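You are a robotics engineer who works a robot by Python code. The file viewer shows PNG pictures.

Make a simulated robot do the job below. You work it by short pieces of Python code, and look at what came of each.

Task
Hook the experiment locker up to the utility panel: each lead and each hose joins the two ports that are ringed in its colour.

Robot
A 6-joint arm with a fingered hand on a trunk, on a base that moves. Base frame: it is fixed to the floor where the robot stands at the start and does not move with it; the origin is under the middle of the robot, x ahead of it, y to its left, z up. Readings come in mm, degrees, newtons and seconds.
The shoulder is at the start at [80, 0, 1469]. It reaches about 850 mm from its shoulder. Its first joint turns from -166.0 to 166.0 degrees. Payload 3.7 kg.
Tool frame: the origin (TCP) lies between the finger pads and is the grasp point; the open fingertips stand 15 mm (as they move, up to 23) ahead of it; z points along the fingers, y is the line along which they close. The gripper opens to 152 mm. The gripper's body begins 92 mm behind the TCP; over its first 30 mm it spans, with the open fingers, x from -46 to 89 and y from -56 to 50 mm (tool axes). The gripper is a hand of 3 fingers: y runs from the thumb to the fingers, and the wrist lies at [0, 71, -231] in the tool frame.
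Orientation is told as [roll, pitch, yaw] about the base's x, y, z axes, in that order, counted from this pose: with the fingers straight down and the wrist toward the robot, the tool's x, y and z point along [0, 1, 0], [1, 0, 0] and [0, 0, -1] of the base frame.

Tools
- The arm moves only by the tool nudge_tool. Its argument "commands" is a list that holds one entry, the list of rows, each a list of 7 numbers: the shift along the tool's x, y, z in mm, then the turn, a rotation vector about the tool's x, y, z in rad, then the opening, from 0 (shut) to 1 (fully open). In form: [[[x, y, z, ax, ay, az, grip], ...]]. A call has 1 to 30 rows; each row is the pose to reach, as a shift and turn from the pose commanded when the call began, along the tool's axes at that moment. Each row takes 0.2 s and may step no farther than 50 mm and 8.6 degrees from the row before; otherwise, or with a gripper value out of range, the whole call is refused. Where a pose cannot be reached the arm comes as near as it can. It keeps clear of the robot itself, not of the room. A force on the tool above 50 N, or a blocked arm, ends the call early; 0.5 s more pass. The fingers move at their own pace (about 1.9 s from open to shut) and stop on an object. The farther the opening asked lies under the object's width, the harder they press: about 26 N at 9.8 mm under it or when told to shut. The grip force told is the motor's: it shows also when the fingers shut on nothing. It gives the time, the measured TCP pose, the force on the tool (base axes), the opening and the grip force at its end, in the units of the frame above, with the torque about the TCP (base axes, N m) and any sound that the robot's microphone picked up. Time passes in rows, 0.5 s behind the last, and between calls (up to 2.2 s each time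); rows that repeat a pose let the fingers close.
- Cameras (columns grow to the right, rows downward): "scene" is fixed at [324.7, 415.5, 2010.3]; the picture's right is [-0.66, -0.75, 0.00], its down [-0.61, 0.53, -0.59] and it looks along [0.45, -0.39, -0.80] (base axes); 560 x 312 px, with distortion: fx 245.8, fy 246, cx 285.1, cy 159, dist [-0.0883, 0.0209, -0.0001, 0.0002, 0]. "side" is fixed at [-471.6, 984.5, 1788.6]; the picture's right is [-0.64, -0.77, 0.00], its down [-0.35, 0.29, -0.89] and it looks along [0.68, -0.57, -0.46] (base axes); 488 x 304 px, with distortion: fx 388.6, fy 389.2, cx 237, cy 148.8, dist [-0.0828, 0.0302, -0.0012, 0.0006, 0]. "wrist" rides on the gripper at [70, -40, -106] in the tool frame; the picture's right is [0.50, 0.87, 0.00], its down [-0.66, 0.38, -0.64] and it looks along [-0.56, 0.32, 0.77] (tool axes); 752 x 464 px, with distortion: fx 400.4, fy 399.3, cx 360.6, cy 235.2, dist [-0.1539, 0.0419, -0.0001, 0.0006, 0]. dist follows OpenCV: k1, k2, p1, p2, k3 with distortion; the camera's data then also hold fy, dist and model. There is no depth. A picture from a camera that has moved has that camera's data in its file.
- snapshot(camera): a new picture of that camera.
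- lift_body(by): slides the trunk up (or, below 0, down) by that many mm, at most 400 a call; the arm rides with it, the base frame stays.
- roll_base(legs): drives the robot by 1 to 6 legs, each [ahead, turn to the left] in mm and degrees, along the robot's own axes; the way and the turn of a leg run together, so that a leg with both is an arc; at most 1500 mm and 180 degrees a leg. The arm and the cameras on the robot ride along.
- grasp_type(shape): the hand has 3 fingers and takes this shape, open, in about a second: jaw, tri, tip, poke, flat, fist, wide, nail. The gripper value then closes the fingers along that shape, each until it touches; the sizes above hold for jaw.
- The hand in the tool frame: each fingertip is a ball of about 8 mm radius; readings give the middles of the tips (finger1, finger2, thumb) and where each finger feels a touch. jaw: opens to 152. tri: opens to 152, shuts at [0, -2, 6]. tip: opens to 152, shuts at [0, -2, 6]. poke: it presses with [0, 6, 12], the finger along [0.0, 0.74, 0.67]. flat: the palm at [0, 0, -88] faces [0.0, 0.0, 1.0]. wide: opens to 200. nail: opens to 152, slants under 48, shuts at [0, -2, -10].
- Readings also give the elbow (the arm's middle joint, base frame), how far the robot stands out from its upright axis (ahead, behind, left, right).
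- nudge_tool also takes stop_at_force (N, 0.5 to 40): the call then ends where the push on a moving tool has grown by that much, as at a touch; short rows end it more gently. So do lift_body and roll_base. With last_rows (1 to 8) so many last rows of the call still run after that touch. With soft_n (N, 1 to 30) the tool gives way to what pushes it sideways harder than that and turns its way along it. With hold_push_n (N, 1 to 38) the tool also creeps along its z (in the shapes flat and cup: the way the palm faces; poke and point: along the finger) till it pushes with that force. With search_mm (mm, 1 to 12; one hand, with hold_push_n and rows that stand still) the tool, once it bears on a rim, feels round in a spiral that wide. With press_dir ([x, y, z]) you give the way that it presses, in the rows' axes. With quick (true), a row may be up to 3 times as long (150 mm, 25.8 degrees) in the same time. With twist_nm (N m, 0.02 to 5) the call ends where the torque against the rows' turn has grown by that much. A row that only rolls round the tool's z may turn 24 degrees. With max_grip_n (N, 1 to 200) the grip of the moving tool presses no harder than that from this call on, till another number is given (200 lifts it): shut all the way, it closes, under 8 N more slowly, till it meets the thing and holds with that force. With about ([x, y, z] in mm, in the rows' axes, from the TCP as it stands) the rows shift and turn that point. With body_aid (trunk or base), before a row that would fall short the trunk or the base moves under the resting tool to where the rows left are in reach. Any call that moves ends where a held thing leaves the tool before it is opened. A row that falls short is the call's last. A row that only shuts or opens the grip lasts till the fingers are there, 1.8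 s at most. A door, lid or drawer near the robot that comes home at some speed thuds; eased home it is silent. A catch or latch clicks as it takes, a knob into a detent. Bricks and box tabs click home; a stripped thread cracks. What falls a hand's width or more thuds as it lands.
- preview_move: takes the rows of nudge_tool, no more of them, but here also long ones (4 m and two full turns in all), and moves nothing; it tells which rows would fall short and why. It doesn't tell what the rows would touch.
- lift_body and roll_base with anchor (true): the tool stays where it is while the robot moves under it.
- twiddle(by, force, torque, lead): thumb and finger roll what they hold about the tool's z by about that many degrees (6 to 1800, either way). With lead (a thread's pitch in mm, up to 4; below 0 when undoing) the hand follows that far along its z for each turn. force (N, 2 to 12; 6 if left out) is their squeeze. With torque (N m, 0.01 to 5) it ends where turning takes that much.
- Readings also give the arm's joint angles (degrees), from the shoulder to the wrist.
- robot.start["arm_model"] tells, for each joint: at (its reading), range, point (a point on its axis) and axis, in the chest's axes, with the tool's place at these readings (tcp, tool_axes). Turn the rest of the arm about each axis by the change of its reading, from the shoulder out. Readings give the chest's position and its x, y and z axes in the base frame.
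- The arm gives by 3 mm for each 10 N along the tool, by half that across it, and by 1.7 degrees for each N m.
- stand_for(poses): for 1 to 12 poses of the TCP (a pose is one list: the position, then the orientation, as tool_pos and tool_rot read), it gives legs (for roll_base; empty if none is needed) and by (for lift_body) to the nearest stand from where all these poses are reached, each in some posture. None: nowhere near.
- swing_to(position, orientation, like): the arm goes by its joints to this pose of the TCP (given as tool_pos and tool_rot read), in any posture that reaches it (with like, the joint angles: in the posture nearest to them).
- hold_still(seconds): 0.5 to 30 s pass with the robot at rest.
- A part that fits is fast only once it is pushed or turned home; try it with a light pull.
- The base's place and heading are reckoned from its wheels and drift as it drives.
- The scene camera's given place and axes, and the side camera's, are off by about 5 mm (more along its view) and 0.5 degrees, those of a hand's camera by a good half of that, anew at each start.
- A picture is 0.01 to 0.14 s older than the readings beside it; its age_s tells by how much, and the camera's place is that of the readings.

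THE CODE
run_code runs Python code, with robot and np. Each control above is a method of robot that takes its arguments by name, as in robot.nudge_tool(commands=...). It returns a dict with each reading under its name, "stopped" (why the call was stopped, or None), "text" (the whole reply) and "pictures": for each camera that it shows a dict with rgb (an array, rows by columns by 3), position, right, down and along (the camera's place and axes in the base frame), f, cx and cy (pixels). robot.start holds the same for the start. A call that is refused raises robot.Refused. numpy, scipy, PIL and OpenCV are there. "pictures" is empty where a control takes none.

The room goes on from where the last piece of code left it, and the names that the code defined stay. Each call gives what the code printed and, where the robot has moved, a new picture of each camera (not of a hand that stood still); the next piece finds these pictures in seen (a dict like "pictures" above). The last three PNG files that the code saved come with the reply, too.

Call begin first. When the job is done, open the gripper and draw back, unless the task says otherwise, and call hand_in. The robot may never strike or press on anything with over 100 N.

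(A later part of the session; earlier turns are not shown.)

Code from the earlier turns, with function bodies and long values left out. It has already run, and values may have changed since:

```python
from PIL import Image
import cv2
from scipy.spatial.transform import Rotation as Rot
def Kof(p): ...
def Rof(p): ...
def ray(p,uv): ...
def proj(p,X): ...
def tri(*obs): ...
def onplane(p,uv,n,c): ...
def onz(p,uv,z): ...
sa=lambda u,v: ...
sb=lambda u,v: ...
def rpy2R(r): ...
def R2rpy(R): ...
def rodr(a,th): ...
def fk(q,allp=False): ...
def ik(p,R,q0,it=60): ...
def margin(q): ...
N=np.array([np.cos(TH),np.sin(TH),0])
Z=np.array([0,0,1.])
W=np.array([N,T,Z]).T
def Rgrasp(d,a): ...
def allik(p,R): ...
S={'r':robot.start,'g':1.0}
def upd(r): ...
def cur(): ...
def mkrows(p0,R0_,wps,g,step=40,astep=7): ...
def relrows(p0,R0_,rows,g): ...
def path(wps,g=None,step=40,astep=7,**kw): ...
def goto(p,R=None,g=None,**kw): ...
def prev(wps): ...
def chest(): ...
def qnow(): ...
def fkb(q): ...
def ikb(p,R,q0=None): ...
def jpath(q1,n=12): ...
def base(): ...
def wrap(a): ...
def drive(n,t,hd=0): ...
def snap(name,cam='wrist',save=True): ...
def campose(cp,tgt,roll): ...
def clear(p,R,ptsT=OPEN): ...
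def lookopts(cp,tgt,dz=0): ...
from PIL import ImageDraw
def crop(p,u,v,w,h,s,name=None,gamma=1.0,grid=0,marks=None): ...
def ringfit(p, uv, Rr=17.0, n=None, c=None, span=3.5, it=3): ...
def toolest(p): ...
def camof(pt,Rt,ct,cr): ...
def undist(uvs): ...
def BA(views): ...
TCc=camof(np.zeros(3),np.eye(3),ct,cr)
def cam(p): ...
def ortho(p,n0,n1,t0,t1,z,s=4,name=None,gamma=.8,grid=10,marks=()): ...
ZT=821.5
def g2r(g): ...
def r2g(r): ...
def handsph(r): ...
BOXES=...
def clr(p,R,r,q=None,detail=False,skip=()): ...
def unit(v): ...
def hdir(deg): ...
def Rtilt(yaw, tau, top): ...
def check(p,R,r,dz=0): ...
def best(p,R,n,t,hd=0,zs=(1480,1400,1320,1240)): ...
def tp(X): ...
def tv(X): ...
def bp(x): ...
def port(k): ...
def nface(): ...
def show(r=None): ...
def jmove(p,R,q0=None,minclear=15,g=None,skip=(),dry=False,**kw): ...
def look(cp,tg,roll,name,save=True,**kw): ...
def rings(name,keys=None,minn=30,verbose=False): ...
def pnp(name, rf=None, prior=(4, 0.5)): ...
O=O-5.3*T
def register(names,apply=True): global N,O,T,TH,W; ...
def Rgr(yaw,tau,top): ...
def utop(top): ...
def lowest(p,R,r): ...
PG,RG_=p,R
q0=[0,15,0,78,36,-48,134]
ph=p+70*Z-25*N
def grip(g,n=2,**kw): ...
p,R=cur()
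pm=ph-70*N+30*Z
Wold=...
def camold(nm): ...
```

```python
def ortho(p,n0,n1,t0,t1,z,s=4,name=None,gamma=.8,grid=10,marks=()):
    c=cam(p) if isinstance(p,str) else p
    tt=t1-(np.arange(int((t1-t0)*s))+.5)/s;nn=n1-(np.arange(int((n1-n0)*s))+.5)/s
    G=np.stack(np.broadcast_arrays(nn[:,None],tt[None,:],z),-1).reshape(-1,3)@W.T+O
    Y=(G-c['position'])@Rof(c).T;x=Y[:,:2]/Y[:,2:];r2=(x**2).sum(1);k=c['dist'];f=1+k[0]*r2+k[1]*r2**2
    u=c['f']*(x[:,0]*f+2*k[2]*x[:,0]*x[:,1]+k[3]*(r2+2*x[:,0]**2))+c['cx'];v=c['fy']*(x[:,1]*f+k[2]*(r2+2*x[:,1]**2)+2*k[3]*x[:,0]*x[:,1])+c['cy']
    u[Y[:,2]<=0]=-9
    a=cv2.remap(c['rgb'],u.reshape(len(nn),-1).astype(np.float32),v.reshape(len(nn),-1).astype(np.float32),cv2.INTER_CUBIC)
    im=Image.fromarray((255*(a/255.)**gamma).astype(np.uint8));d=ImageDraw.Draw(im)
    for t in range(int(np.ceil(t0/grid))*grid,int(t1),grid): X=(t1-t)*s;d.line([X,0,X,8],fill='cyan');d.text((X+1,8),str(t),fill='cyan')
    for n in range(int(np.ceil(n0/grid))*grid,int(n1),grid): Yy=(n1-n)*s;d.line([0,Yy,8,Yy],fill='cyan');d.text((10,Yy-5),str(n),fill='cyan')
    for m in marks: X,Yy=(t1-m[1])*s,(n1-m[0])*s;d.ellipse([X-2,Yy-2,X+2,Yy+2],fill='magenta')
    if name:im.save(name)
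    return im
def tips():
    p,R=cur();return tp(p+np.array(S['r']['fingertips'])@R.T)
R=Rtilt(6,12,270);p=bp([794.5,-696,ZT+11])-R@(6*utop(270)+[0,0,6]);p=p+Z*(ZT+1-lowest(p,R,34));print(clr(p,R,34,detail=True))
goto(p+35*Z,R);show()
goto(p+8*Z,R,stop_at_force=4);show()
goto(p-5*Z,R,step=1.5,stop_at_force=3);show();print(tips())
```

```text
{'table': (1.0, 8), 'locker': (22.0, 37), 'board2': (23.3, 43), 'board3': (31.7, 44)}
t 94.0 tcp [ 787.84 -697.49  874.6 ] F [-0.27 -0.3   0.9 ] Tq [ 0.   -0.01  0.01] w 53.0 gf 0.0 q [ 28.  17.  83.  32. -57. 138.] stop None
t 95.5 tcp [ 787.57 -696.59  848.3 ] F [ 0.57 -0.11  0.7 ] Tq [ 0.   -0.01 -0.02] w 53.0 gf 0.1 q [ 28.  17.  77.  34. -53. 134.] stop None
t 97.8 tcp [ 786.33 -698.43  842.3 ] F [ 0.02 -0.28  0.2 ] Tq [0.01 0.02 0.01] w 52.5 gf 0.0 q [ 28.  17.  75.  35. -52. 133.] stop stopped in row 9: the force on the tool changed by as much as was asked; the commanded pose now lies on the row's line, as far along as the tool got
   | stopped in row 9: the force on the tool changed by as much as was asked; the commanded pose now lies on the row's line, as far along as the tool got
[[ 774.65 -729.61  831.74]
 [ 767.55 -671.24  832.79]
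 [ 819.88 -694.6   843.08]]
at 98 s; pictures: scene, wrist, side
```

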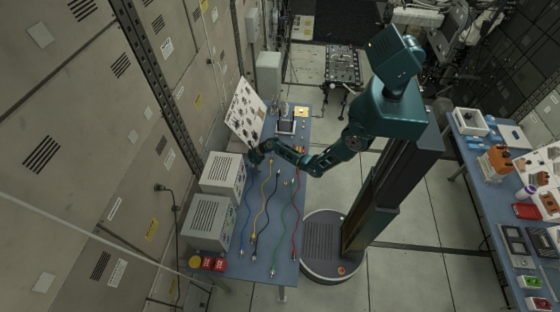

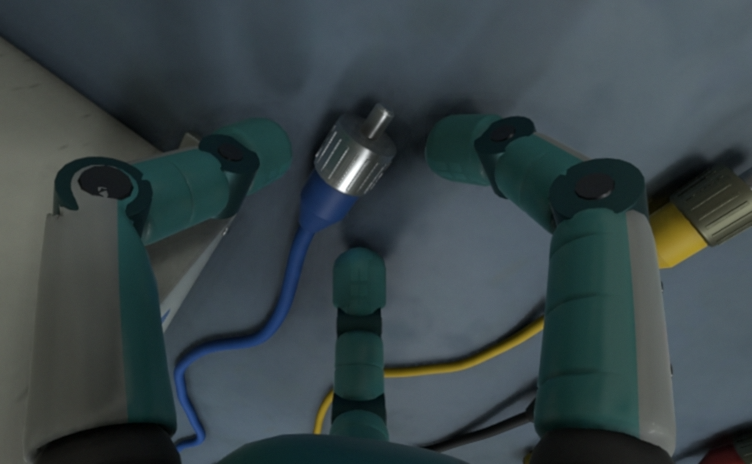

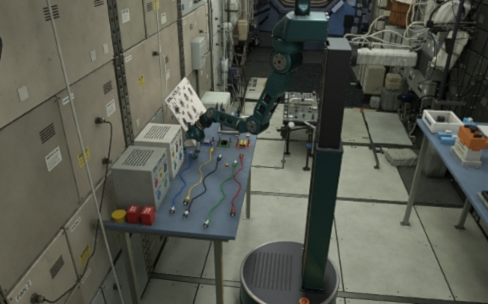

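```python
ZT=823.3;BOXES['table'][1][2]=ZT
def rel(d=(0,0,0),n=None,g=None,hold=0,step=5,**kw):
    # shift given in table axes, from the commanded pose
    if g is None:g=S['g']
    S['g']=g;R=cur()[1];dt=R.T@(W@np.array(d,float));n=n or max(1,int(np.ceil(np.linalg.norm(d)/step)))
    rows=[[*map(float,dt*i/n),0,0,0,float(g)] for i in range(1,n+1)];rows+=[rows[-1]]*hold
    return upd(robot.nudge_tool(commands=[rows],**kw))
rel((0,2,1));
grip(0.0,3,max_grip_n=10);show();print(S['r']['fingertips'])
```

```text
t 100.3 tcp [ 785.88 -695.34  843.8 ] F [-1.43  0.2   1.3 ] Tq [ 0.01 -0.01 -0.04] w 20.4 gf 9.6 q [ 28.  17.  76.  35. -52. 134.] stop None
   | mean force: [0.06, -0.3, 0.29]
   | touch: [[8.8, 0.5, 12.5], [-7.9, 0.5, 10.4], [0.6, -17.9, 8.7]]
[[9.1, 4.5, 4.7], [-10.4, 4.5, 4.9], [-0.3, -24.1, 6.5]]
at 100 s; pictures: scene, wrist, side
```

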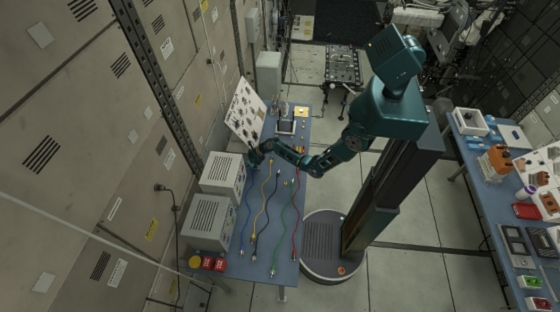

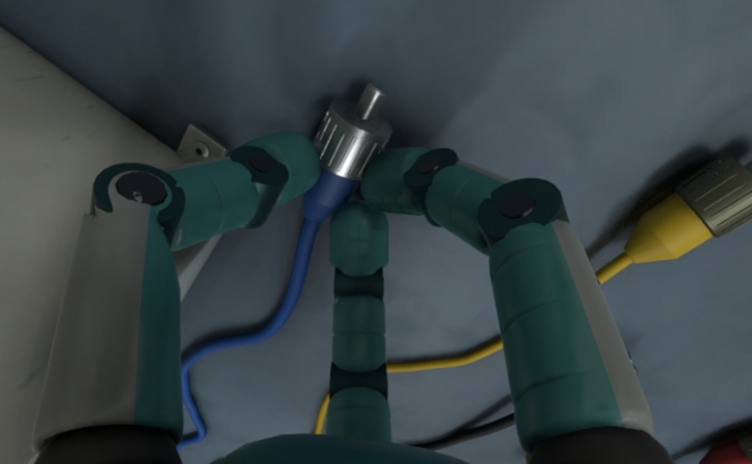

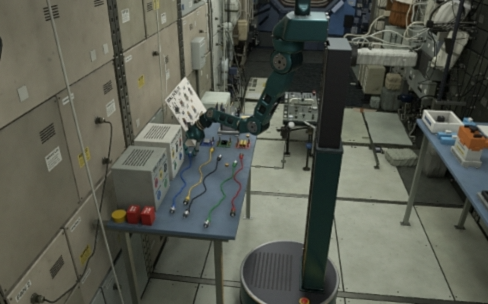

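```python
p0,R0g=cur();pc0=p0+R0g@[0,-8.7,12]
print(tp(pc0))
rel((0,0,12),step=4);show()
Rz=Rot.from_euler('z',42,degrees=True).as_matrix();R1=Rz@R0g;pc1=bp([752,-680,tp(pc0)[2]]);p1=pc1-R1@[0,-8.7,12]
print(ikb(p1,R1),clr(p1,R1,34,detail=True))
goto(p1+12*Z,R1,step=10,astep=5);show()
snap('a')
goto(p1,R1,step=3,stop_at_force=3);show()
```

```text
[ 796.81 -694.1   833.87]
t 101.8 tcp [ 785.78 -696.19  855.8 ] F [0.33 0.37 1.  ] Tq [ 0.01  0.01 -0.03] w 5.8 gf 0.0 q [ 28.  17.  79.  34. -54. 135.] stop stopped in row 3: the held thing left the tool; the commanded pose is now the measured one
   | stopped in row 3: the held thing left the tool; the commanded pose is now the measured one
(array([ 35.86,  23.68,   0.  ,  66.09,  51.91, -85.91,  93.26]), np.float64(0.0004276315161233982)) {'table': (2.9, 8), 'locker': (32.1, 21)}
t 104.0 tcp [ 744.94 -687.72  855.3 ] F [-0.36  0.05  0.4 ] Tq [ 0.    0.   -0.02] w 0.1 gf 9.8 q [ 36.  23.  68.  52. -87.  95.] stop None
t 105.2 tcp [ 745.18 -688.35  844.4 ] F [ 0.37 -0.33 -0.8 ] Tq [ 0.02 -0.03 -0.02] w 0.1 gf 10.2 q [ 36.  24.  64.  52. -86.  92.] stop None
at 105 s; pictures: scene, wrist, side, a.png
```

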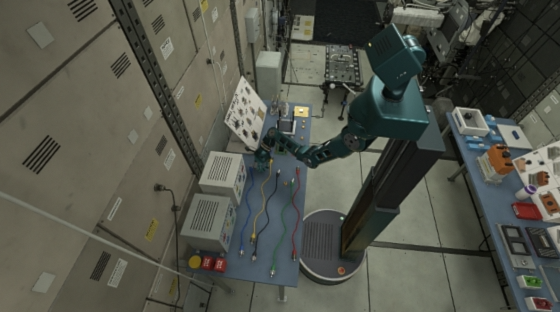

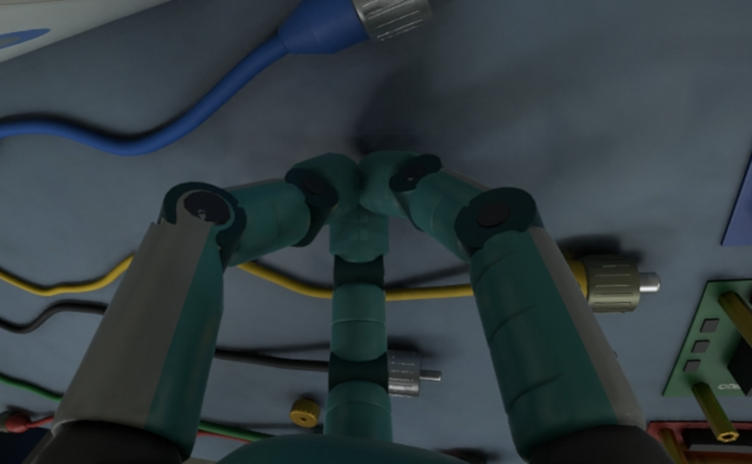

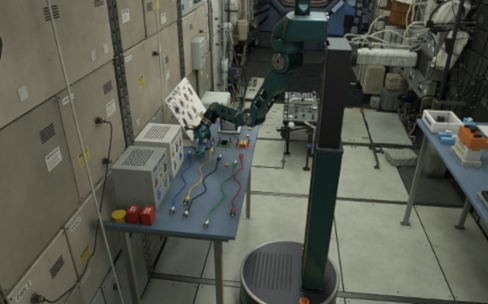

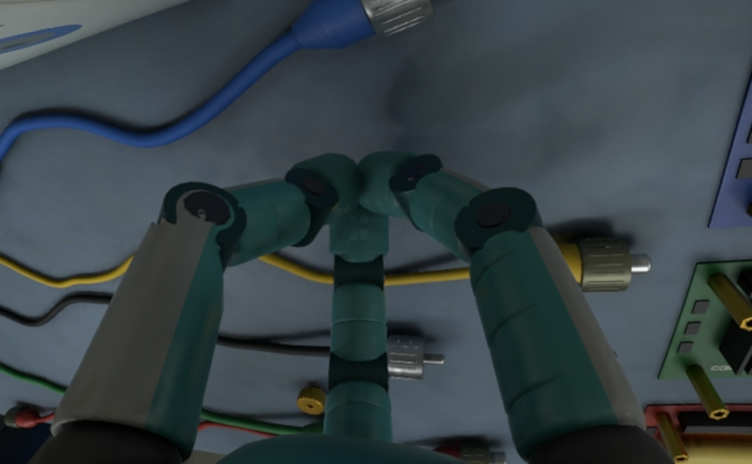

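```python
for nm,(a,b) in {'open':((382,108),(308,230)),'shut':((374,88),(311,222))}.items():
    for z in (4,6,8,10,12,14):
        A=onplane(TCc,a,[0,0,1],z);B=onplane(TCc,b,[0,0,1],z);print(nm,z,A,B,np.linalg.norm(A-B))
print(proj(TCc,[[9.1,4.5,4.7],[-10.4,4.5,4.9],[-0.3,-24.1,6.5]]))
print(S['r']['fingertips'],S['r'].get('touch'))
rel((0,0,60),step=20);grip(r2g(34));show()
```

```text
open 4 [ 31.75 -10.06   4.  ] [-20.9   -9.08   4.  ] 52.656342061695156
open 6 [31.1  -9.56  6.  ] [-22.49  -8.56   6.  ] 53.59752785050257
open 8 [30.44 -9.07  8.  ] [-24.09  -8.05   8.  ] 54.538713639309975
open 10 [29.79 -8.57 10.  ] [-25.68  -7.54  10.  ] 55.479899428117385
open 12 [29.14 -8.07 12.  ] [-27.27  -7.02  12.  ] 56.42108521692481
open 14 [28.49 -7.58 14.  ] [-28.87  -6.51  14.  ] 57.36227100573221
shut 4 [ 35.76 -15.17   4.  ] [-17.    -9.71   4.  ] 53.043759481538
shut 6 [ 35.18 -14.77   6.  ] [-18.53  -9.21   6.  ] 53.99187001588631
shut 8 [ 34.6  -14.36   8.  ] [-20.05  -8.71   8.  ] 54.939980550234644
shut 10 [ 34.02 -13.96  10.  ] [-21.57  -8.2   10.  ] 55.888091084582975
shut 12 [ 33.44 -13.55  12.  ] [-23.1  -7.7  12. ] 56.83620161893129
shut 14 [ 32.85 -13.15  14.  ] [-24.62  -7.2   14.  ] 57.78431215327961
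[[383.53 184.02]
 [354.86 223.39]
 [294.03 165.66]]
[[5.8, 2.9, 6.8], [-6.4, 4.1, 7.5], [0.8, -6.9, 6.4]] None
t 107.3 tcp [ 744.19 -689.61  903.1 ] F [0.68 0.46 0.8 ] Tq [ 0.01  0.01 -0.01] w 51.7 gf 0.0 q [ 36.  23.  79.  52. -94. 103.] stop None
   | mean force: [0.22, -0.05, -0.18]
at 107 s; pictures: scene, wrist, side
```

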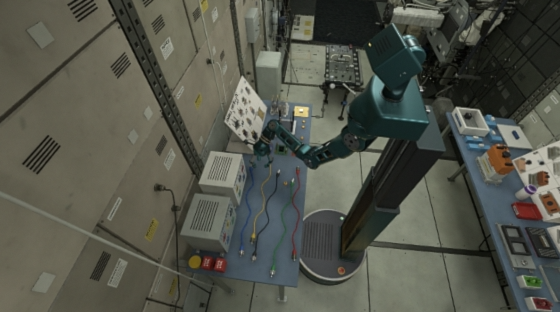

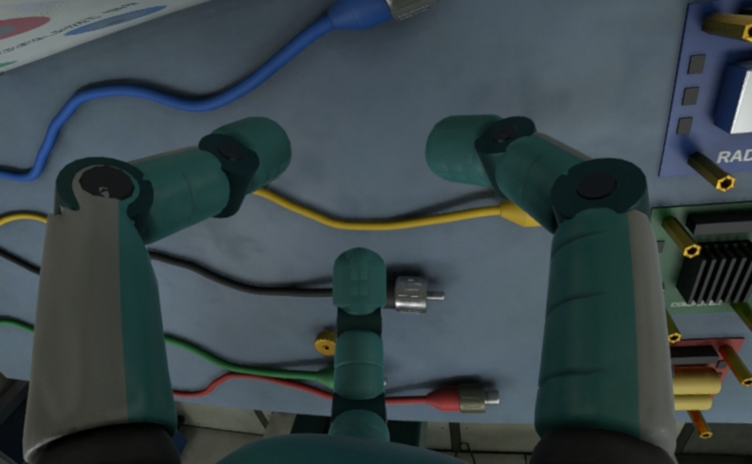

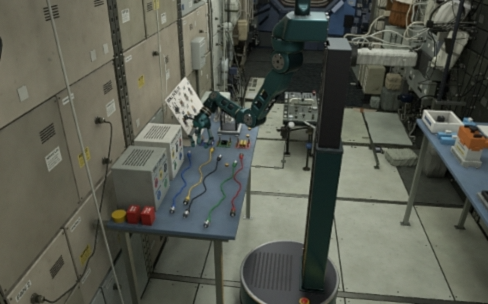

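```python
R=Rtilt(6,5,270);goto(bp([775,-699,885]),R,step=20);show()
snap('g1',save=False);ortho('g1',750,840,-750,-640,834,8,'a.png')
```

```text
t 109.1 tcp [ 776.22 -697.44  885.4 ] F [ 1.08 -0.29  0.5 ] Tq [ 0.03  0.   -0.01] w 51.7 gf 0.1 q [ 27.  19.  84.  25. -66. 144.] stop None
at 109 s; pictures: scene, wrist, side, a.png
```

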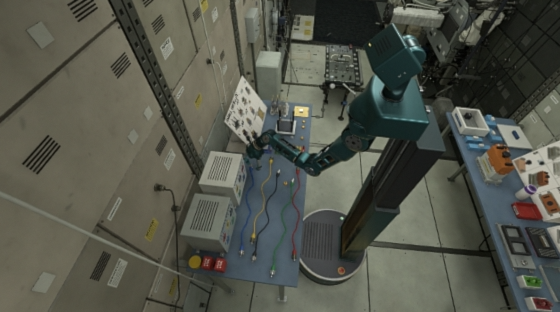

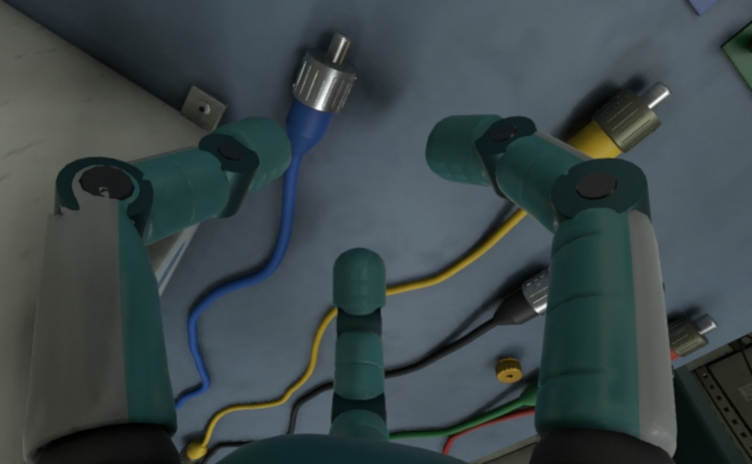

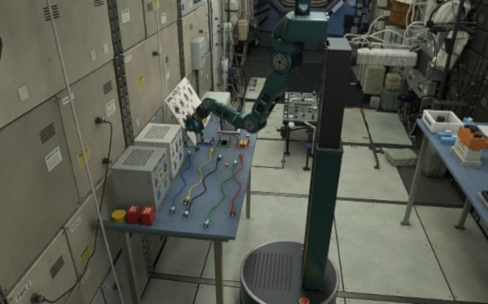

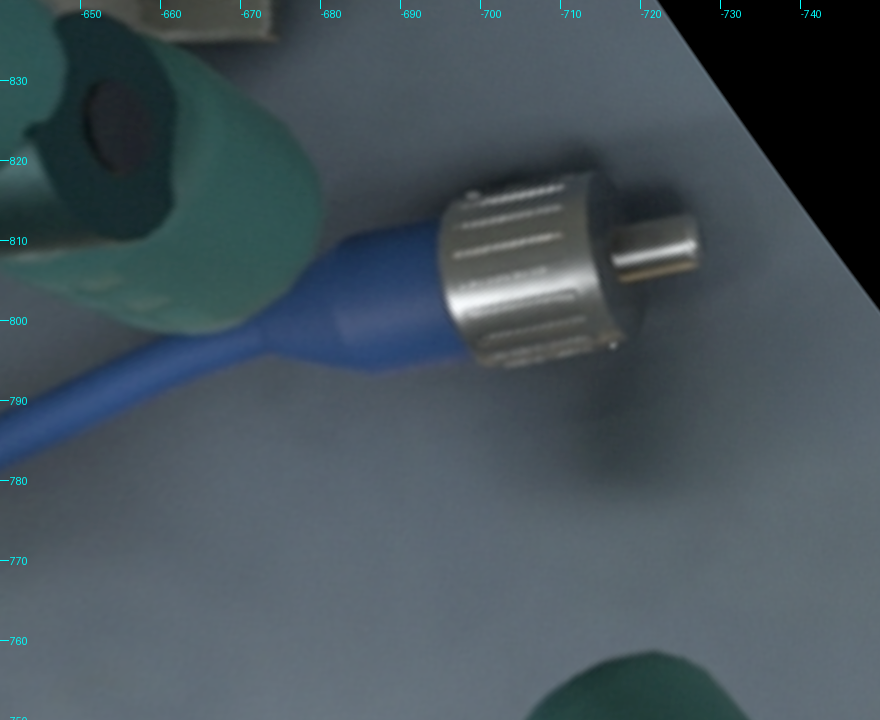

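```python
R=Rtilt(12,6,270);p=bp([803.3,-698.5,ZT+11])-R@(6.5*utop(270)+[0,0,6]);p=p+Z*(ZT+0.5-lowest(p,R,31));print(tp(p),clr(p,R,31,detail=True))
grip(r2g(31))
r=goto(p+28*Z,R,stop_at_force=3);show()
if not r['stopped']:
    r=goto(p-4*Z,R,step=2,stop_at_force=2.5);show();print(tips())
    for rr in (27,23,20):
        grip(r2g(rr),2);show();print(S['r']['fingertips'],tips()[:,2])
```

```text
[ 796.36 -699.97  839.39] {'table': (0.5, 8), 'locker': (9.5, 37), 'board2': (18.1, 43), 'board3': (13.9, 44), 'board4': (28.5, 44)}
t 111.7 tcp [ 796.88 -699.68  867.1 ] F [ 0.5  -0.04  0.5 ] Tq [ 0.05 -0.02 -0.02] w 45.7 gf 0.0 q [ 27.  23.  74.  32. -62. 134.] stop None
t 115.7 tcp [ 795.53 -700.75  841.1 ] F [1.04 0.41 0.3 ] Tq [0.03 0.02 0.01] w 45.8 gf 0.0 q [ 27.  24.  67.  33. -57. 130.] stop stopped in row 16: the force on the tool changed by as much as was asked; the commanded pose now lies on the row's line, as far along as the tool got
   | stopped in row 16: the force on the tool changed by as much as was asked; the commanded pose now lies on the row's line, as far along as the tool got
[[ 787.02 -730.06  833.53]
 [ 774.51 -678.53  833.58]
 [ 826.23 -694.21  838.71]]
t 116.8 tcp [ 795.6  -700.81  841.3 ] F [-0.22  0.06  0.9 ] Tq [-0.01  0.02  0.04] w 36.3 gf 0.2 q [ 27.  24.  67.  33. -57. 130.] stop None
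   | mean force: [0.0, 0.15, -0.05]
[[21.0, 12.1, 5.1], [-20.8, 12.0, 6.5], [-0.4, -25.7, 6.1]] [835.   833.62 837.83]
t 118.1 tcp [ 796.32 -701.05  841.7 ] F [-0.18 -0.51  0.3 ] Tq [-0.01 -0.01  0.02] w 29.5 gf 1.0 q [ 27.  24.  67.  33. -57. 130.] stop None
   | mean force: [-0.05, 0.1, 0.48]
   | touch: [[17.0, 2.6, 7.4], [-14.2, 4.8, 6.7], [0.4, -15.9, 7.6]]
[[16.6, 9.5, 4.2], [-17.0, 9.8, 4.9], [-0.4, -23.1, 6.4]] [836.56 835.83 837.67]
t 119.0 tcp [ 796.32 -700.91  841.2 ] F [-0.13 -0.15  1.5 ] Tq [-0.05 -0.01  0.  ] w 29.2 gf 6.8 q [ 27.  24.  67.  33. -57. 130.] stop None
   | mean force: [-0.17, 0.22, 0.9]
   | touch: [[13.7, 1.4, 6.3], [-12.9, 5.2, 5.6], [0.3, -16.2, 7.3]]
[[14.6, 8.6, 4.5], [-16.3, 9.6, 3.8], [0.4, -21.5, 5.5]] [835.85 836.45 837.9 ]
at 119 s; pictures: scene, wrist, side
```

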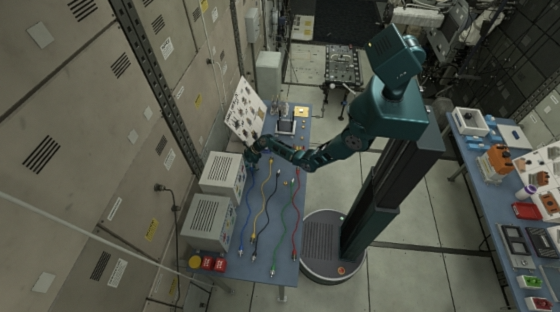

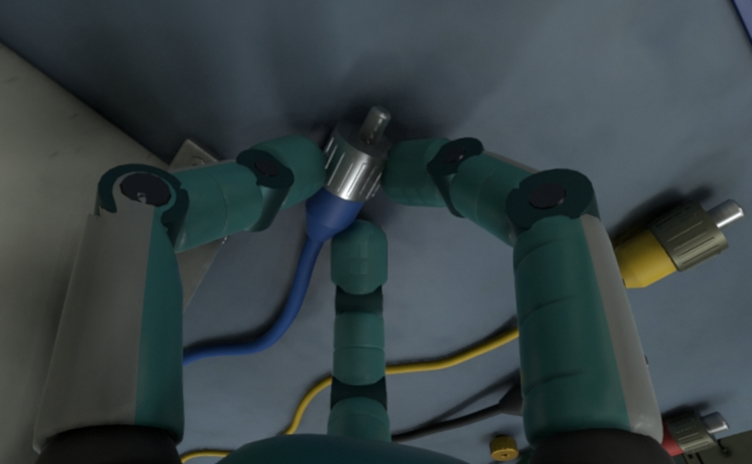

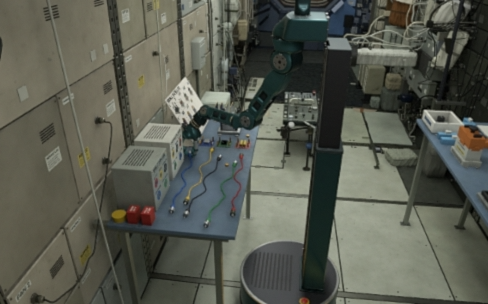

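```python
def sh(): 
    show();print('   tips',S['r']['fingertips'],'z',tips()[:,2])
grip(r2g(24.5),2)
rel((0,0,-6),step=0.75,stop_at_force=4);sh()
grip(r2g(17),3,max_grip_n=200);sh()
r=rel((0,0,8),step=2,hold=2);sh()
```

```text
t 122.0 tcp [ 796.02 -700.65  835.5 ] F [ 0.65 -0.18  2.5 ] Tq [-0.04 -0.02 -0.01] w 33.0 gf 0.0 q [ 27.  24.  66.  34. -56. 129.] stop None
   | touch: [[14.1, 7.3, 8.2], -, [0.6, -18.2, 7.6]]
   tips [[17.0, 10.1, 5.1], [-17.2, 10.5, 3.9], [0.3, -24.0, 6.5]] z [829.41 830.56 831.46]
t 123.8 tcp [ 794.33 -699.68  834.8 ] F [-0.86  0.09 -0.5 ] Tq [-0.01 -0.01 -0.02] w 29.4 gf 18.5 q [ 27.  24.  66.  34. -56. 129.] stop None
   | mean force: [-0.44, 0.41, 1.79]
   | touch: [[5.7, -0.4, 0.5], [-1.5, 0.2, -0.6], [3.0, -19.5, 4.9]]
   tips [[8.0, 4.7, -0.4], [-6.4, 3.1, -0.9], [0.0, -25.5, 6.2]] z [834.72 835.38 831.21]
t 126.0 tcp [ 795.3 -700.4  842.1] F [-0.2   0.98 -1.  ] Tq [-0.01 -0.02 -0.05] w 29.4 gf 18.1 q [ 27.  24.  68.  33. -58. 130.] stop None
   | mean force: [0.08, 0.03, -0.29]
   | touch: [[5.9, 0.3, 1.1], [-2.3, 1.1, -1.0], [2.5, -19.3, 4.8]]
   tips [[8.0, 4.7, -0.4], [-6.4, 3.1, -0.9], [0.0, -25.5, 6.2]] z [842.03 842.69 838.46]
at 126 s; pictures: scene, wrist, side
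```

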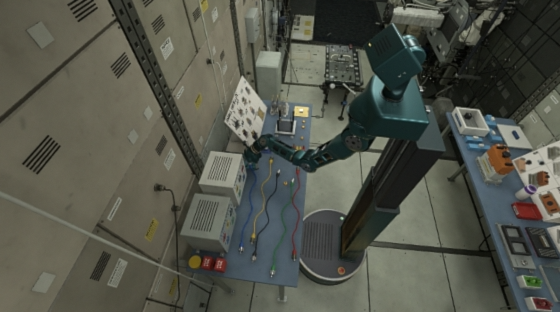

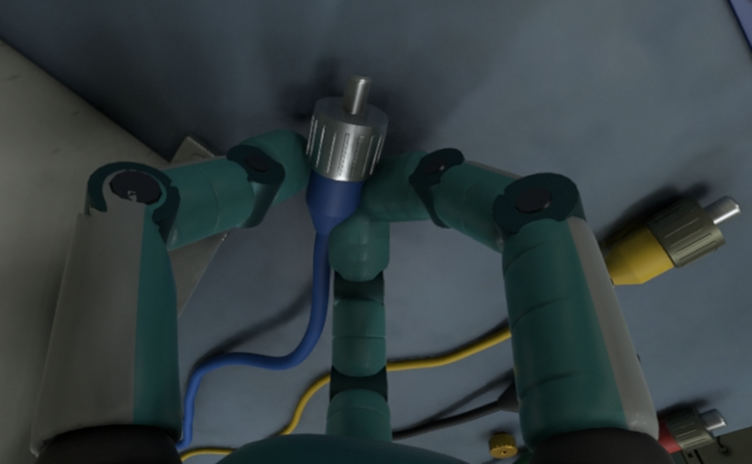

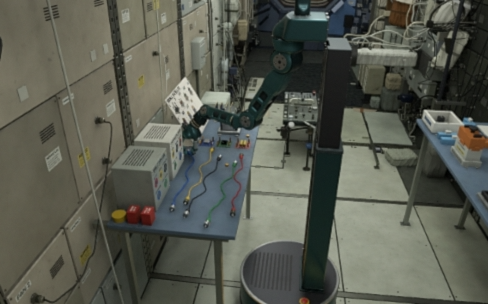

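```python
ZT=822;BOXES['table'][1][2]=ZT
def line_in_tool(a,b,z): 
    A=onplane(TCc,a,[0,0,1],z);B=onplane(TCc,b,[0,0,1],z);return A,B
A,B=line_in_tool((361,80),(325,230),3);print(A,B,np.linalg.norm(A-B))
p0,R0g=cur();d=tv(R0g@(A-B));yaw0=np.degrees(np.arctan2(d[1],d[0]));Cc=(A+B)/2;print(yaw0,tp(p0+R0g@Cc))
Rz=Rot.from_euler('z',-35-yaw0,degrees=True).as_matrix();R1=Rz@R0g;p1=bp([756,-682,0])-R1@Cc;p1[2]=836
print(ikb(p1,R1),clr(p1,R1,34,detail=True))
r=goto(p0+8*Z-15*N,R0g,step=6)
if not r['stopped']: r=goto(p1+14*Z,R1,step=8,astep=4)
sh();snap('a')
if not r['stopped']: goto(p1+Z,R1,step=3);sh()
```

```text
[ 36.23 -19.69   3.  ] [-17.05  -4.02   3.  ] 55.537468860793936
-61.67690199496888 [ 809.12 -707.27  840.29]
(array([ 31.82,  19.56,   0.  ,  73.53,  43.67, -78.91, 105.52]), np.float64(9.084374355296847e-05)) {'table': (-1.7, 8), 'locker': (27.1, 21)}
t 129.1 tcp [ 740.22 -681.9   851.2 ] F [ 0.27  0.3  -0.3 ] Tq [ 0.03 -0.01 -0.05] w 29.1 gf 18.0 q [ 32.  19.  76.  43. -81. 107.] stop None
   | touch: [[6.3, -0.5, 0.8], [-2.0, 1.5, -0.1], [1.9, -20.3, 5.0]]
   tips [[8.0, 4.7, -0.4], [-5.5, 2.8, 0.0], [0.0, -25.5, 6.2]] z [851.14 850.91 847.61]
t 130.3 tcp [ 740.29 -683.17  836.6 ] F [ 0.65 -0.18 -0.7 ] Tq [-0.04  0.01 -0.05] w 29.1 gf 18.1 q [ 32.  20.  73.  44. -78. 105.] stop None
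   | touch: [[5.7, 0.4, 1.3], [-2.1, 1.4, -0.8], [2.6, -19.3, 4.5]]
   tips [[8.0, 4.7, -0.4], [-6.4, 3.4, -1.4], [0.0, -25.5, 6.2]] z [836.55 837.64 832.96]
at 130 s; pictures: scene, wrist, side, a.png
```

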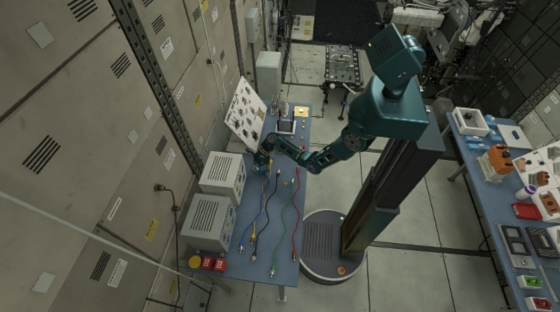

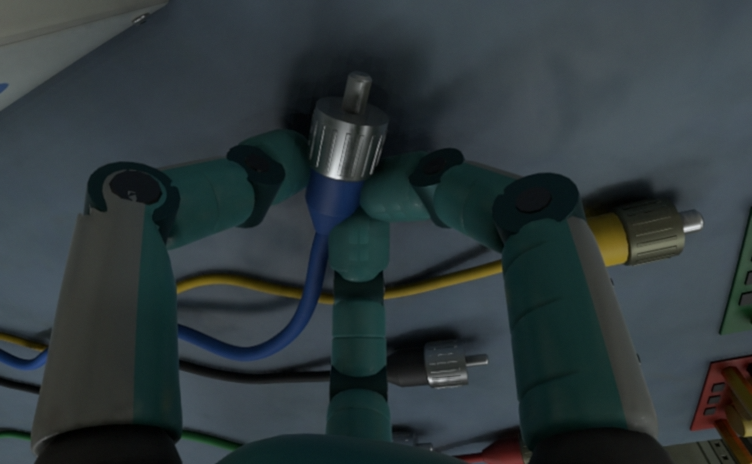

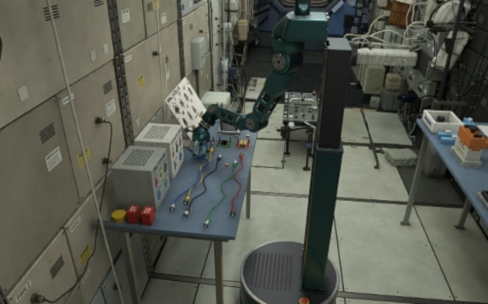

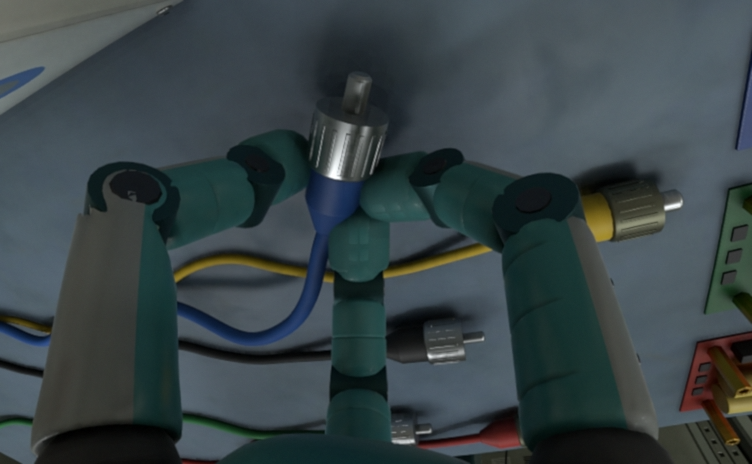

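```python
grip(r2g(31),3);sh()
rel((0,0,40),step=10);rel((-25,0,60),step=25);
snap('g2',save=False);ortho('g2',600,830,-800,-540,833,4,'a.png')
```

```text
t 131.7 tcp [ 740.09 -683.39  837.1 ] F [-0.02  0.42  1.5 ] Tq [-0.01 -0.07 -0.02] w 47.4 gf 0.1 q [ 32.  20.  73.  44. -78. 105.] stop None
   | mean force: [0.11, -0.15, 0.27]
   | touch: [[24.8, 20.0, 15.8], -, -]
   tips [[27.8, 16.1, 5.7], [-26.5, 15.8, 6.6], [-0.5, -31.3, 7.0]] z [829.86 828.99 833.19]
at 134 s; pictures: scene, wrist, side, a.png
```

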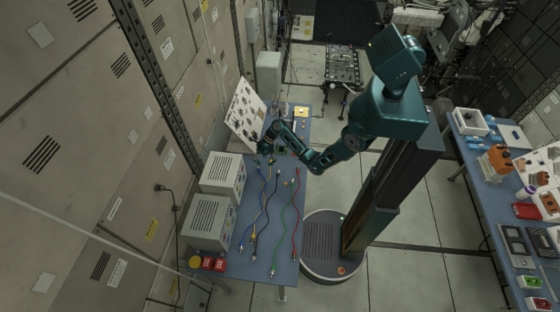

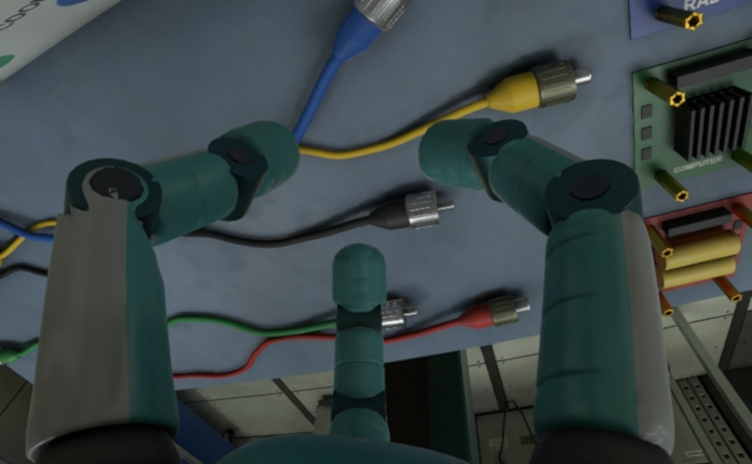

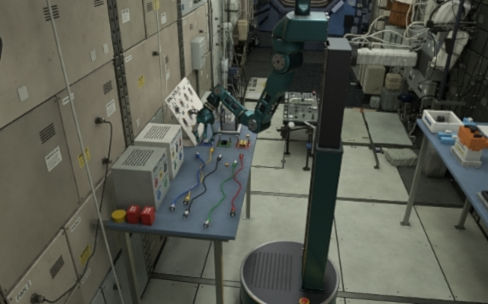

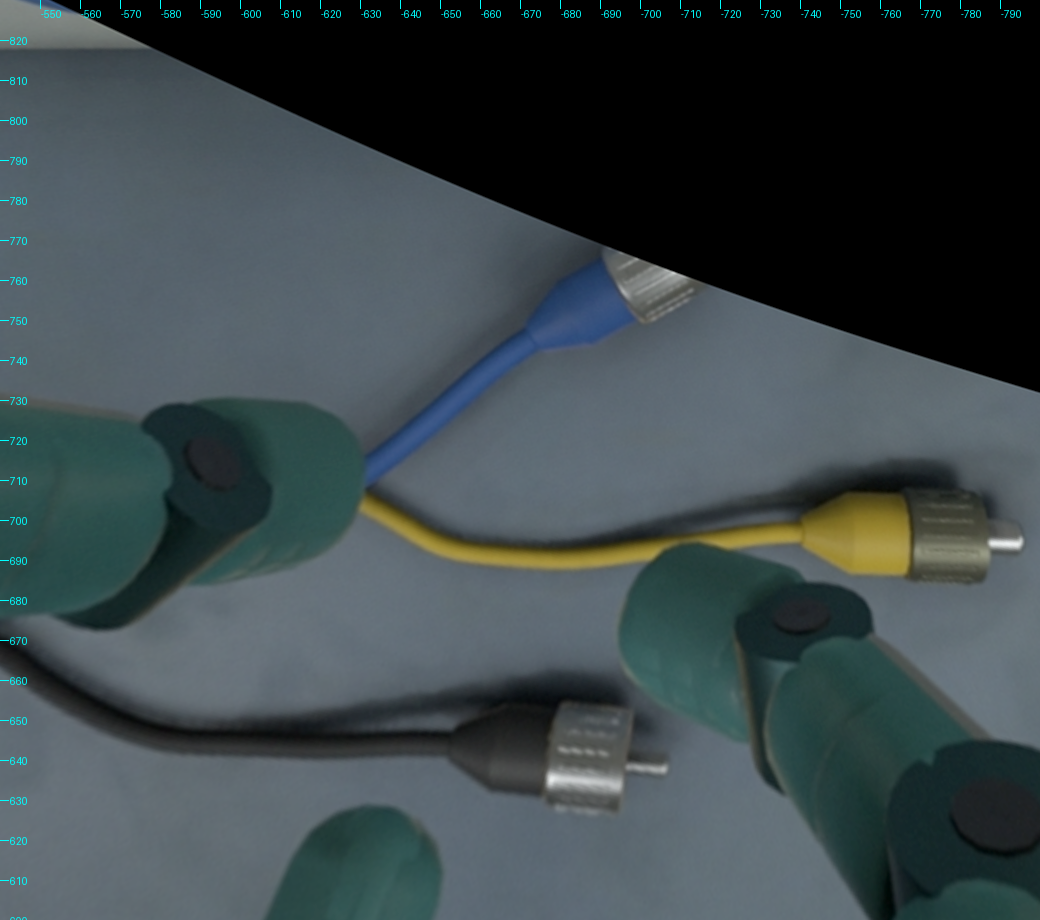

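```python
def graspS(face,yaw,tau=60,top=30,s=-27,r=26,zc=None):
    # face: (n,t) of the collar's face on the axis; the pair's tips come to s along the axis, at table height
    R=Rtilt(yaw,tau,top);c=bp([face[0],face[1],ZT+9.5 if zc is None else zc])+hdir(yaw)*s
    return c-R@(-r/2*utop(top)+[0,0,6]),R
p,R=graspS((770,-710),-58);print(tp(p),clr(p,R,26,detail=True),ikb(p,R,np.array([25,20,0,80,25,-60,60.])))
ph=p+45*Z-15*hdir(-58)
grip(r2g(28))
pm=ph+40*Z-30*N
print(jmove(pm,R,dry=True))
jmove(pm,R,minclear=20);goto(ph,R);sh()
snap('g3',save=False);ortho('g3',700,810,-760,-630,832,7,'a.png')
```

```text
[ 756.38 -688.21  845.76] {'table': (-0.5, 15), 'locker': (21.4, 43)} (array([  8.55,  -0.5 ,   0.  ,  85.88,  -1.01, -36.78,  90.55]), np.float64(0.0028480743118080836))
(np.float64(19.4), array([  7.07,  -7.81,   0.  , 112.03,  -2.08, -55.66,  91.89]))
Traceback (most recent call last):
  File "code36", line 11, in <module>
    jmove(pm,R,minclear=20);goto(ph,R);sh()
    ~~~~~^^^^^^^^^^^^^^^^^^
  File "code20", line 23, in jmove
    assert c>=minclear,('clear',c,[clr(*x,max(rr),qq,True,skip) for x,qq in zip(w,qs)])
           ^^^^^^^^^^^
AssertionError: ('clear', np.float64(19.4), [{}, {'locker': (35.5, 44)}, {'locker': (24.7, 44)}, {'locker': (19.4, 44)}, {'locker': (21.6, 44)}, {'locker': (27.0, 44)}, {'locker': (33.7, 44)}, {}, {}, {}])
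at 135 s; pictures: scene, wrist, side
```

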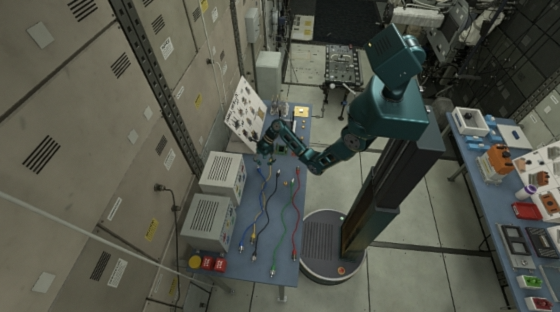

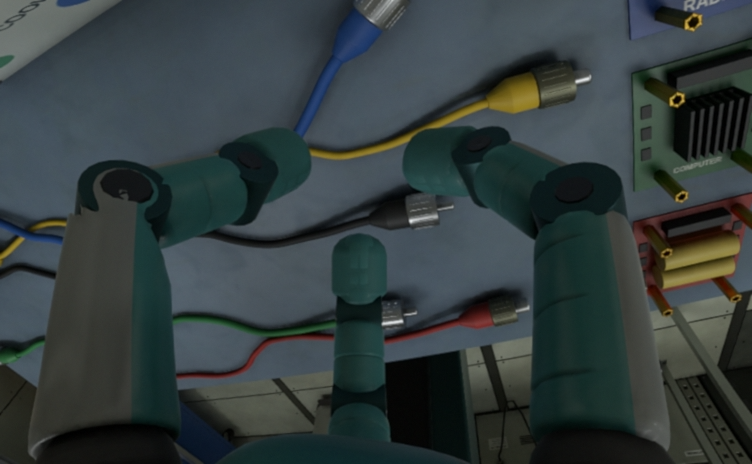

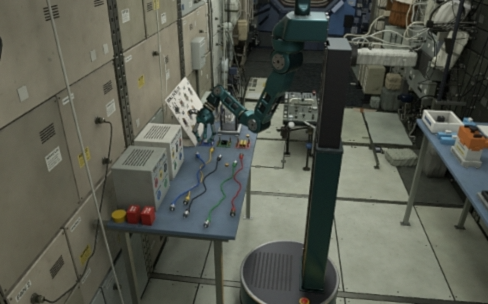

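```python
jmove(pm,R,minclear=15);goto(ph,R);sh()
snap('g3',save=False);ortho('g3',700,810,-760,-630,832,7,'a.png')
```

```text
t 139.5 tcp [ 750.26 -674.11  889.7 ] F [-0.77 -0.11  0.9 ] Tq [ 0.02 -0.02 -0.02] w 39.7 gf 0.1 q [  6.  -3.  98.  -4. -46.  94.] stop None
   tips [[23.7, 13.5, 5.9], [-24.5, 13.6, 5.7], [0.8, -29.1, 5.8]] z [910.31 874.41 874.76]
at 139 s; pictures: scene, wrist, side, a.png
```

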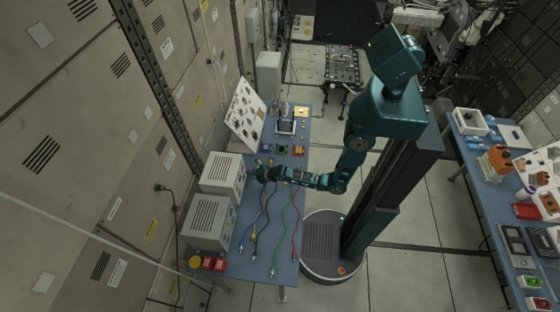

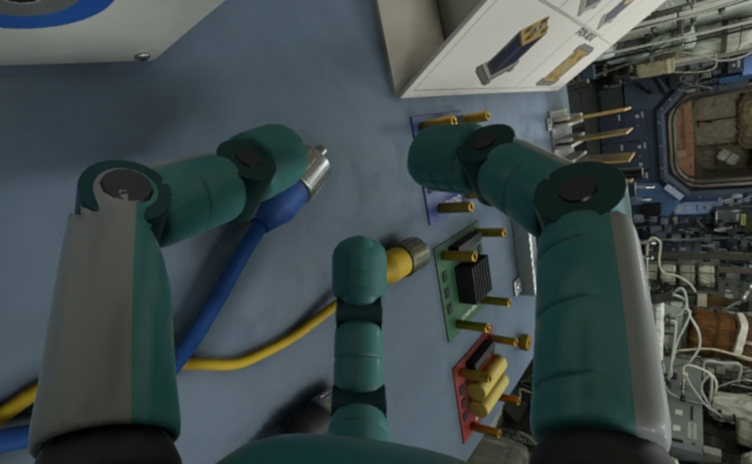

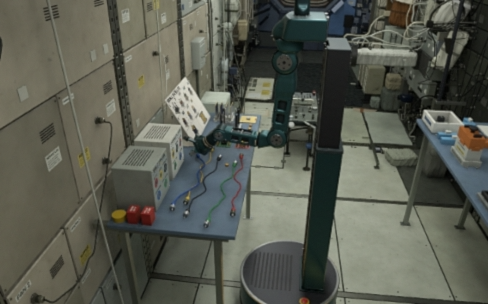

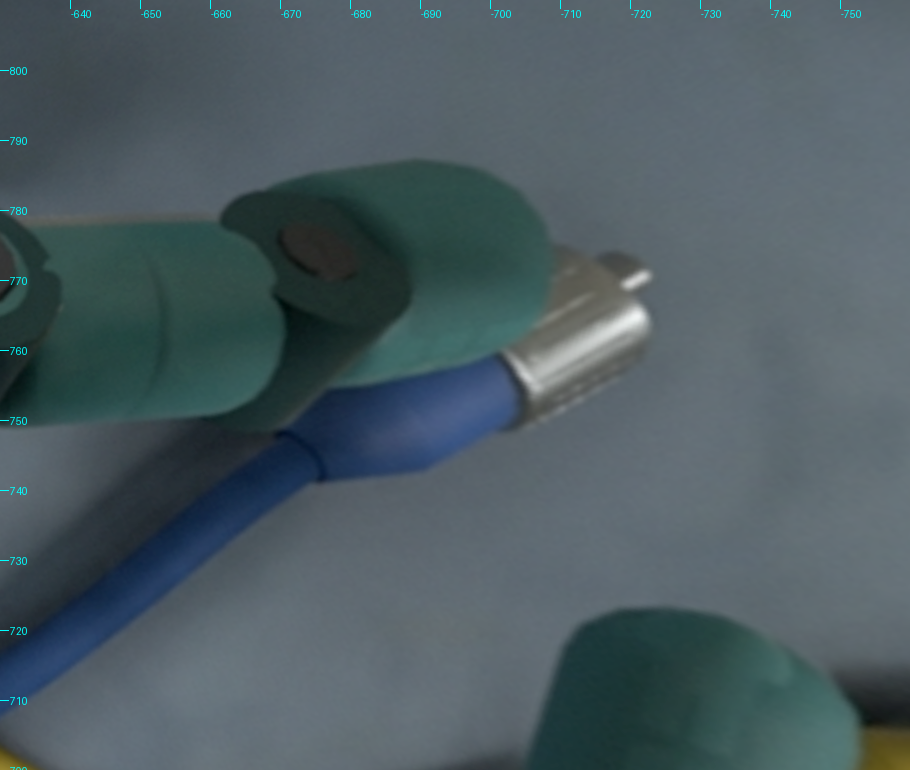

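```python
p,R=graspS((767.3,-712.2),-60,r=27)
grip(r2g(27))
goto(p+14*Z,R,step=10);sh();snap('a')
goto(p-4*Z,R,step=1,stop_at_force=4);sh()
```

```text
t 141.3 tcp [ 754.34 -691.16  860.6 ] F [-0.11 -0.57 -0.4 ] Tq [-0.03 -0.02  0.01] w 38.8 gf 0.1 q [  8.  -1.  88.  -4. -39.  95.] stop None
   tips [[23.7, 13.5, 5.9], [-22.6, 12.3, 5.9], [0.3, -27.2, 5.9]] z [881.34 846.05 846.06]
t 145.5 tcp [ 755.56 -689.04  844.  ] F [0.13 0.29 1.9 ] Tq [ 0.05 -0.05 -0.01] w 38.1 gf 0.1 q [  8.  -0.  84.  -5. -35.  95.] stop None
   | touch: [-, [-31.4, 12.2, 11.1], [-5.2, -29.0, 14.6]]
   tips [[23.7, 13.5, 5.9], [-22.6, 12.3, 5.9], [0.3, -27.2, 5.9]] z [864.72 829.38 829.54]
at 146 s; pictures: scene, wrist, side, a.png
```

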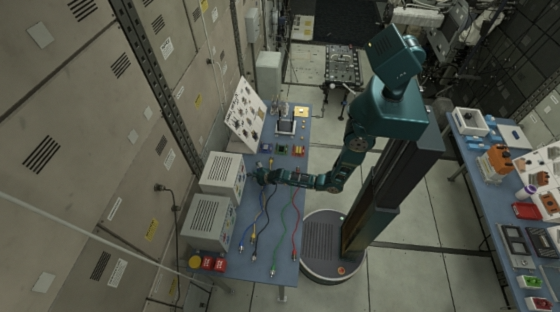

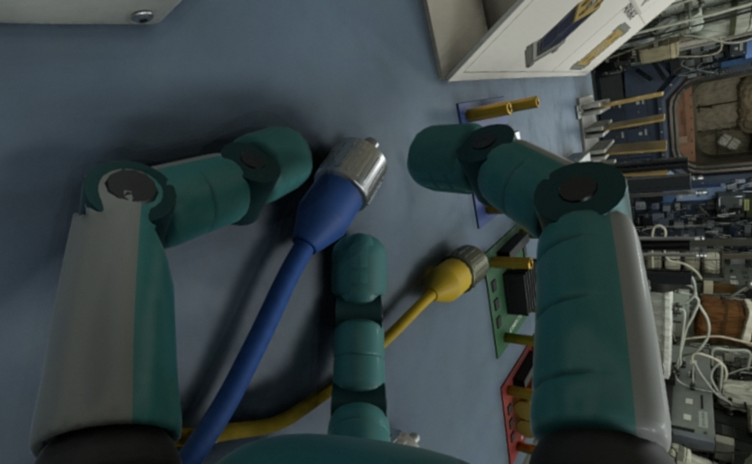

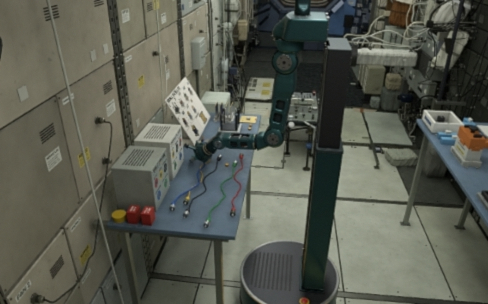

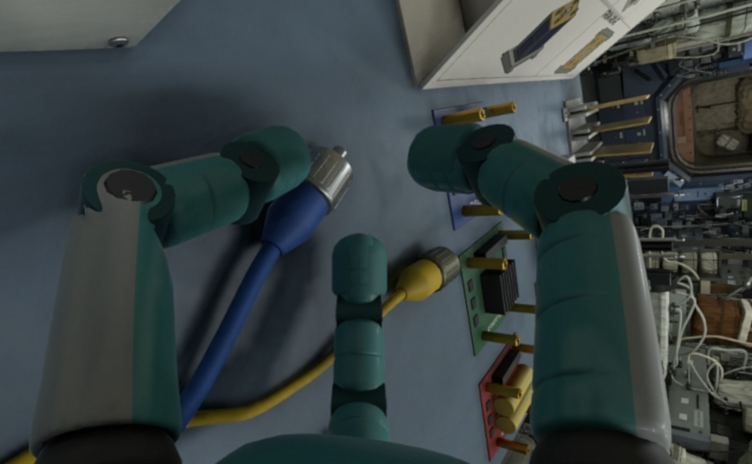

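```python
rel((0,0,-1.2),g=r2g(23),hold=2);sh()
rel((0,0,-1.0),g=r2g(20),hold=2);sh();snap('a')
rel((0,0,0),g=r2g(17),hold=2);sh()
```

```text
t 146.6 tcp [ 754.21 -690.25  841.1 ] F [ 0.37 -0.33  0.2 ] Tq [ 0.   -0.03  0.  ] w 28.6 gf 1.5 q [  8.  -0.  84.  -5. -35.  95.] stop None
   | mean force: [-0.05, 0.07, 0.88]
   | touch: [-, [-14.0, 3.0, 5.2], [-2.7, -14.5, 4.2]]
   tips [[14.7, 7.5, 3.6], [-16.9, 10.0, 5.4], [-0.4, -21.0, 4.6]] z [853.58 830.1  829.36]
t 147.7 tcp [ 752.12 -692.    840.4 ] F [ 0.02 -0.28  0.8 ] Tq [-0.    0.01  0.01] w 25.8 gf 3.6 q [  8.  -0.  83.  -4. -35.  95.] stop None
   | mean force: [-0.49, 0.27, 0.26]
   | touch: [-, [-13.7, 4.1, 5.7], [-3.1, -13.9, 4.7]]
   tips [[14.9, 8.6, 3.6], [-16.9, 10.0, 5.4], [-0.5, -20.4, 6.4]] z [853.5  829.37 827.98]
t 148.8 tcp [ 752.13 -692.14  840.7 ] F [-0.05 -0.36 -0.1 ] Tq [-0.03 -0.03 -0.04] w 23.9 gf 12.6 q [  8.  -0.  83.  -5. -35.  95.] stop None
   | mean force: [-0.38, -0.09, 0.63]
   | touch: [[5.7, 2.5, 8.8], [-12.8, 4.0, 5.3], [-3.7, -14.7, 5.5]]
   tips [[8.4, 6.0, 0.2], [-16.2, 8.7, 5.1], [0.2, -19.1, 4.8]] z [849.51 829.76 830.18]
at 149 s; pictures: scene, wrist, side, a.png
```

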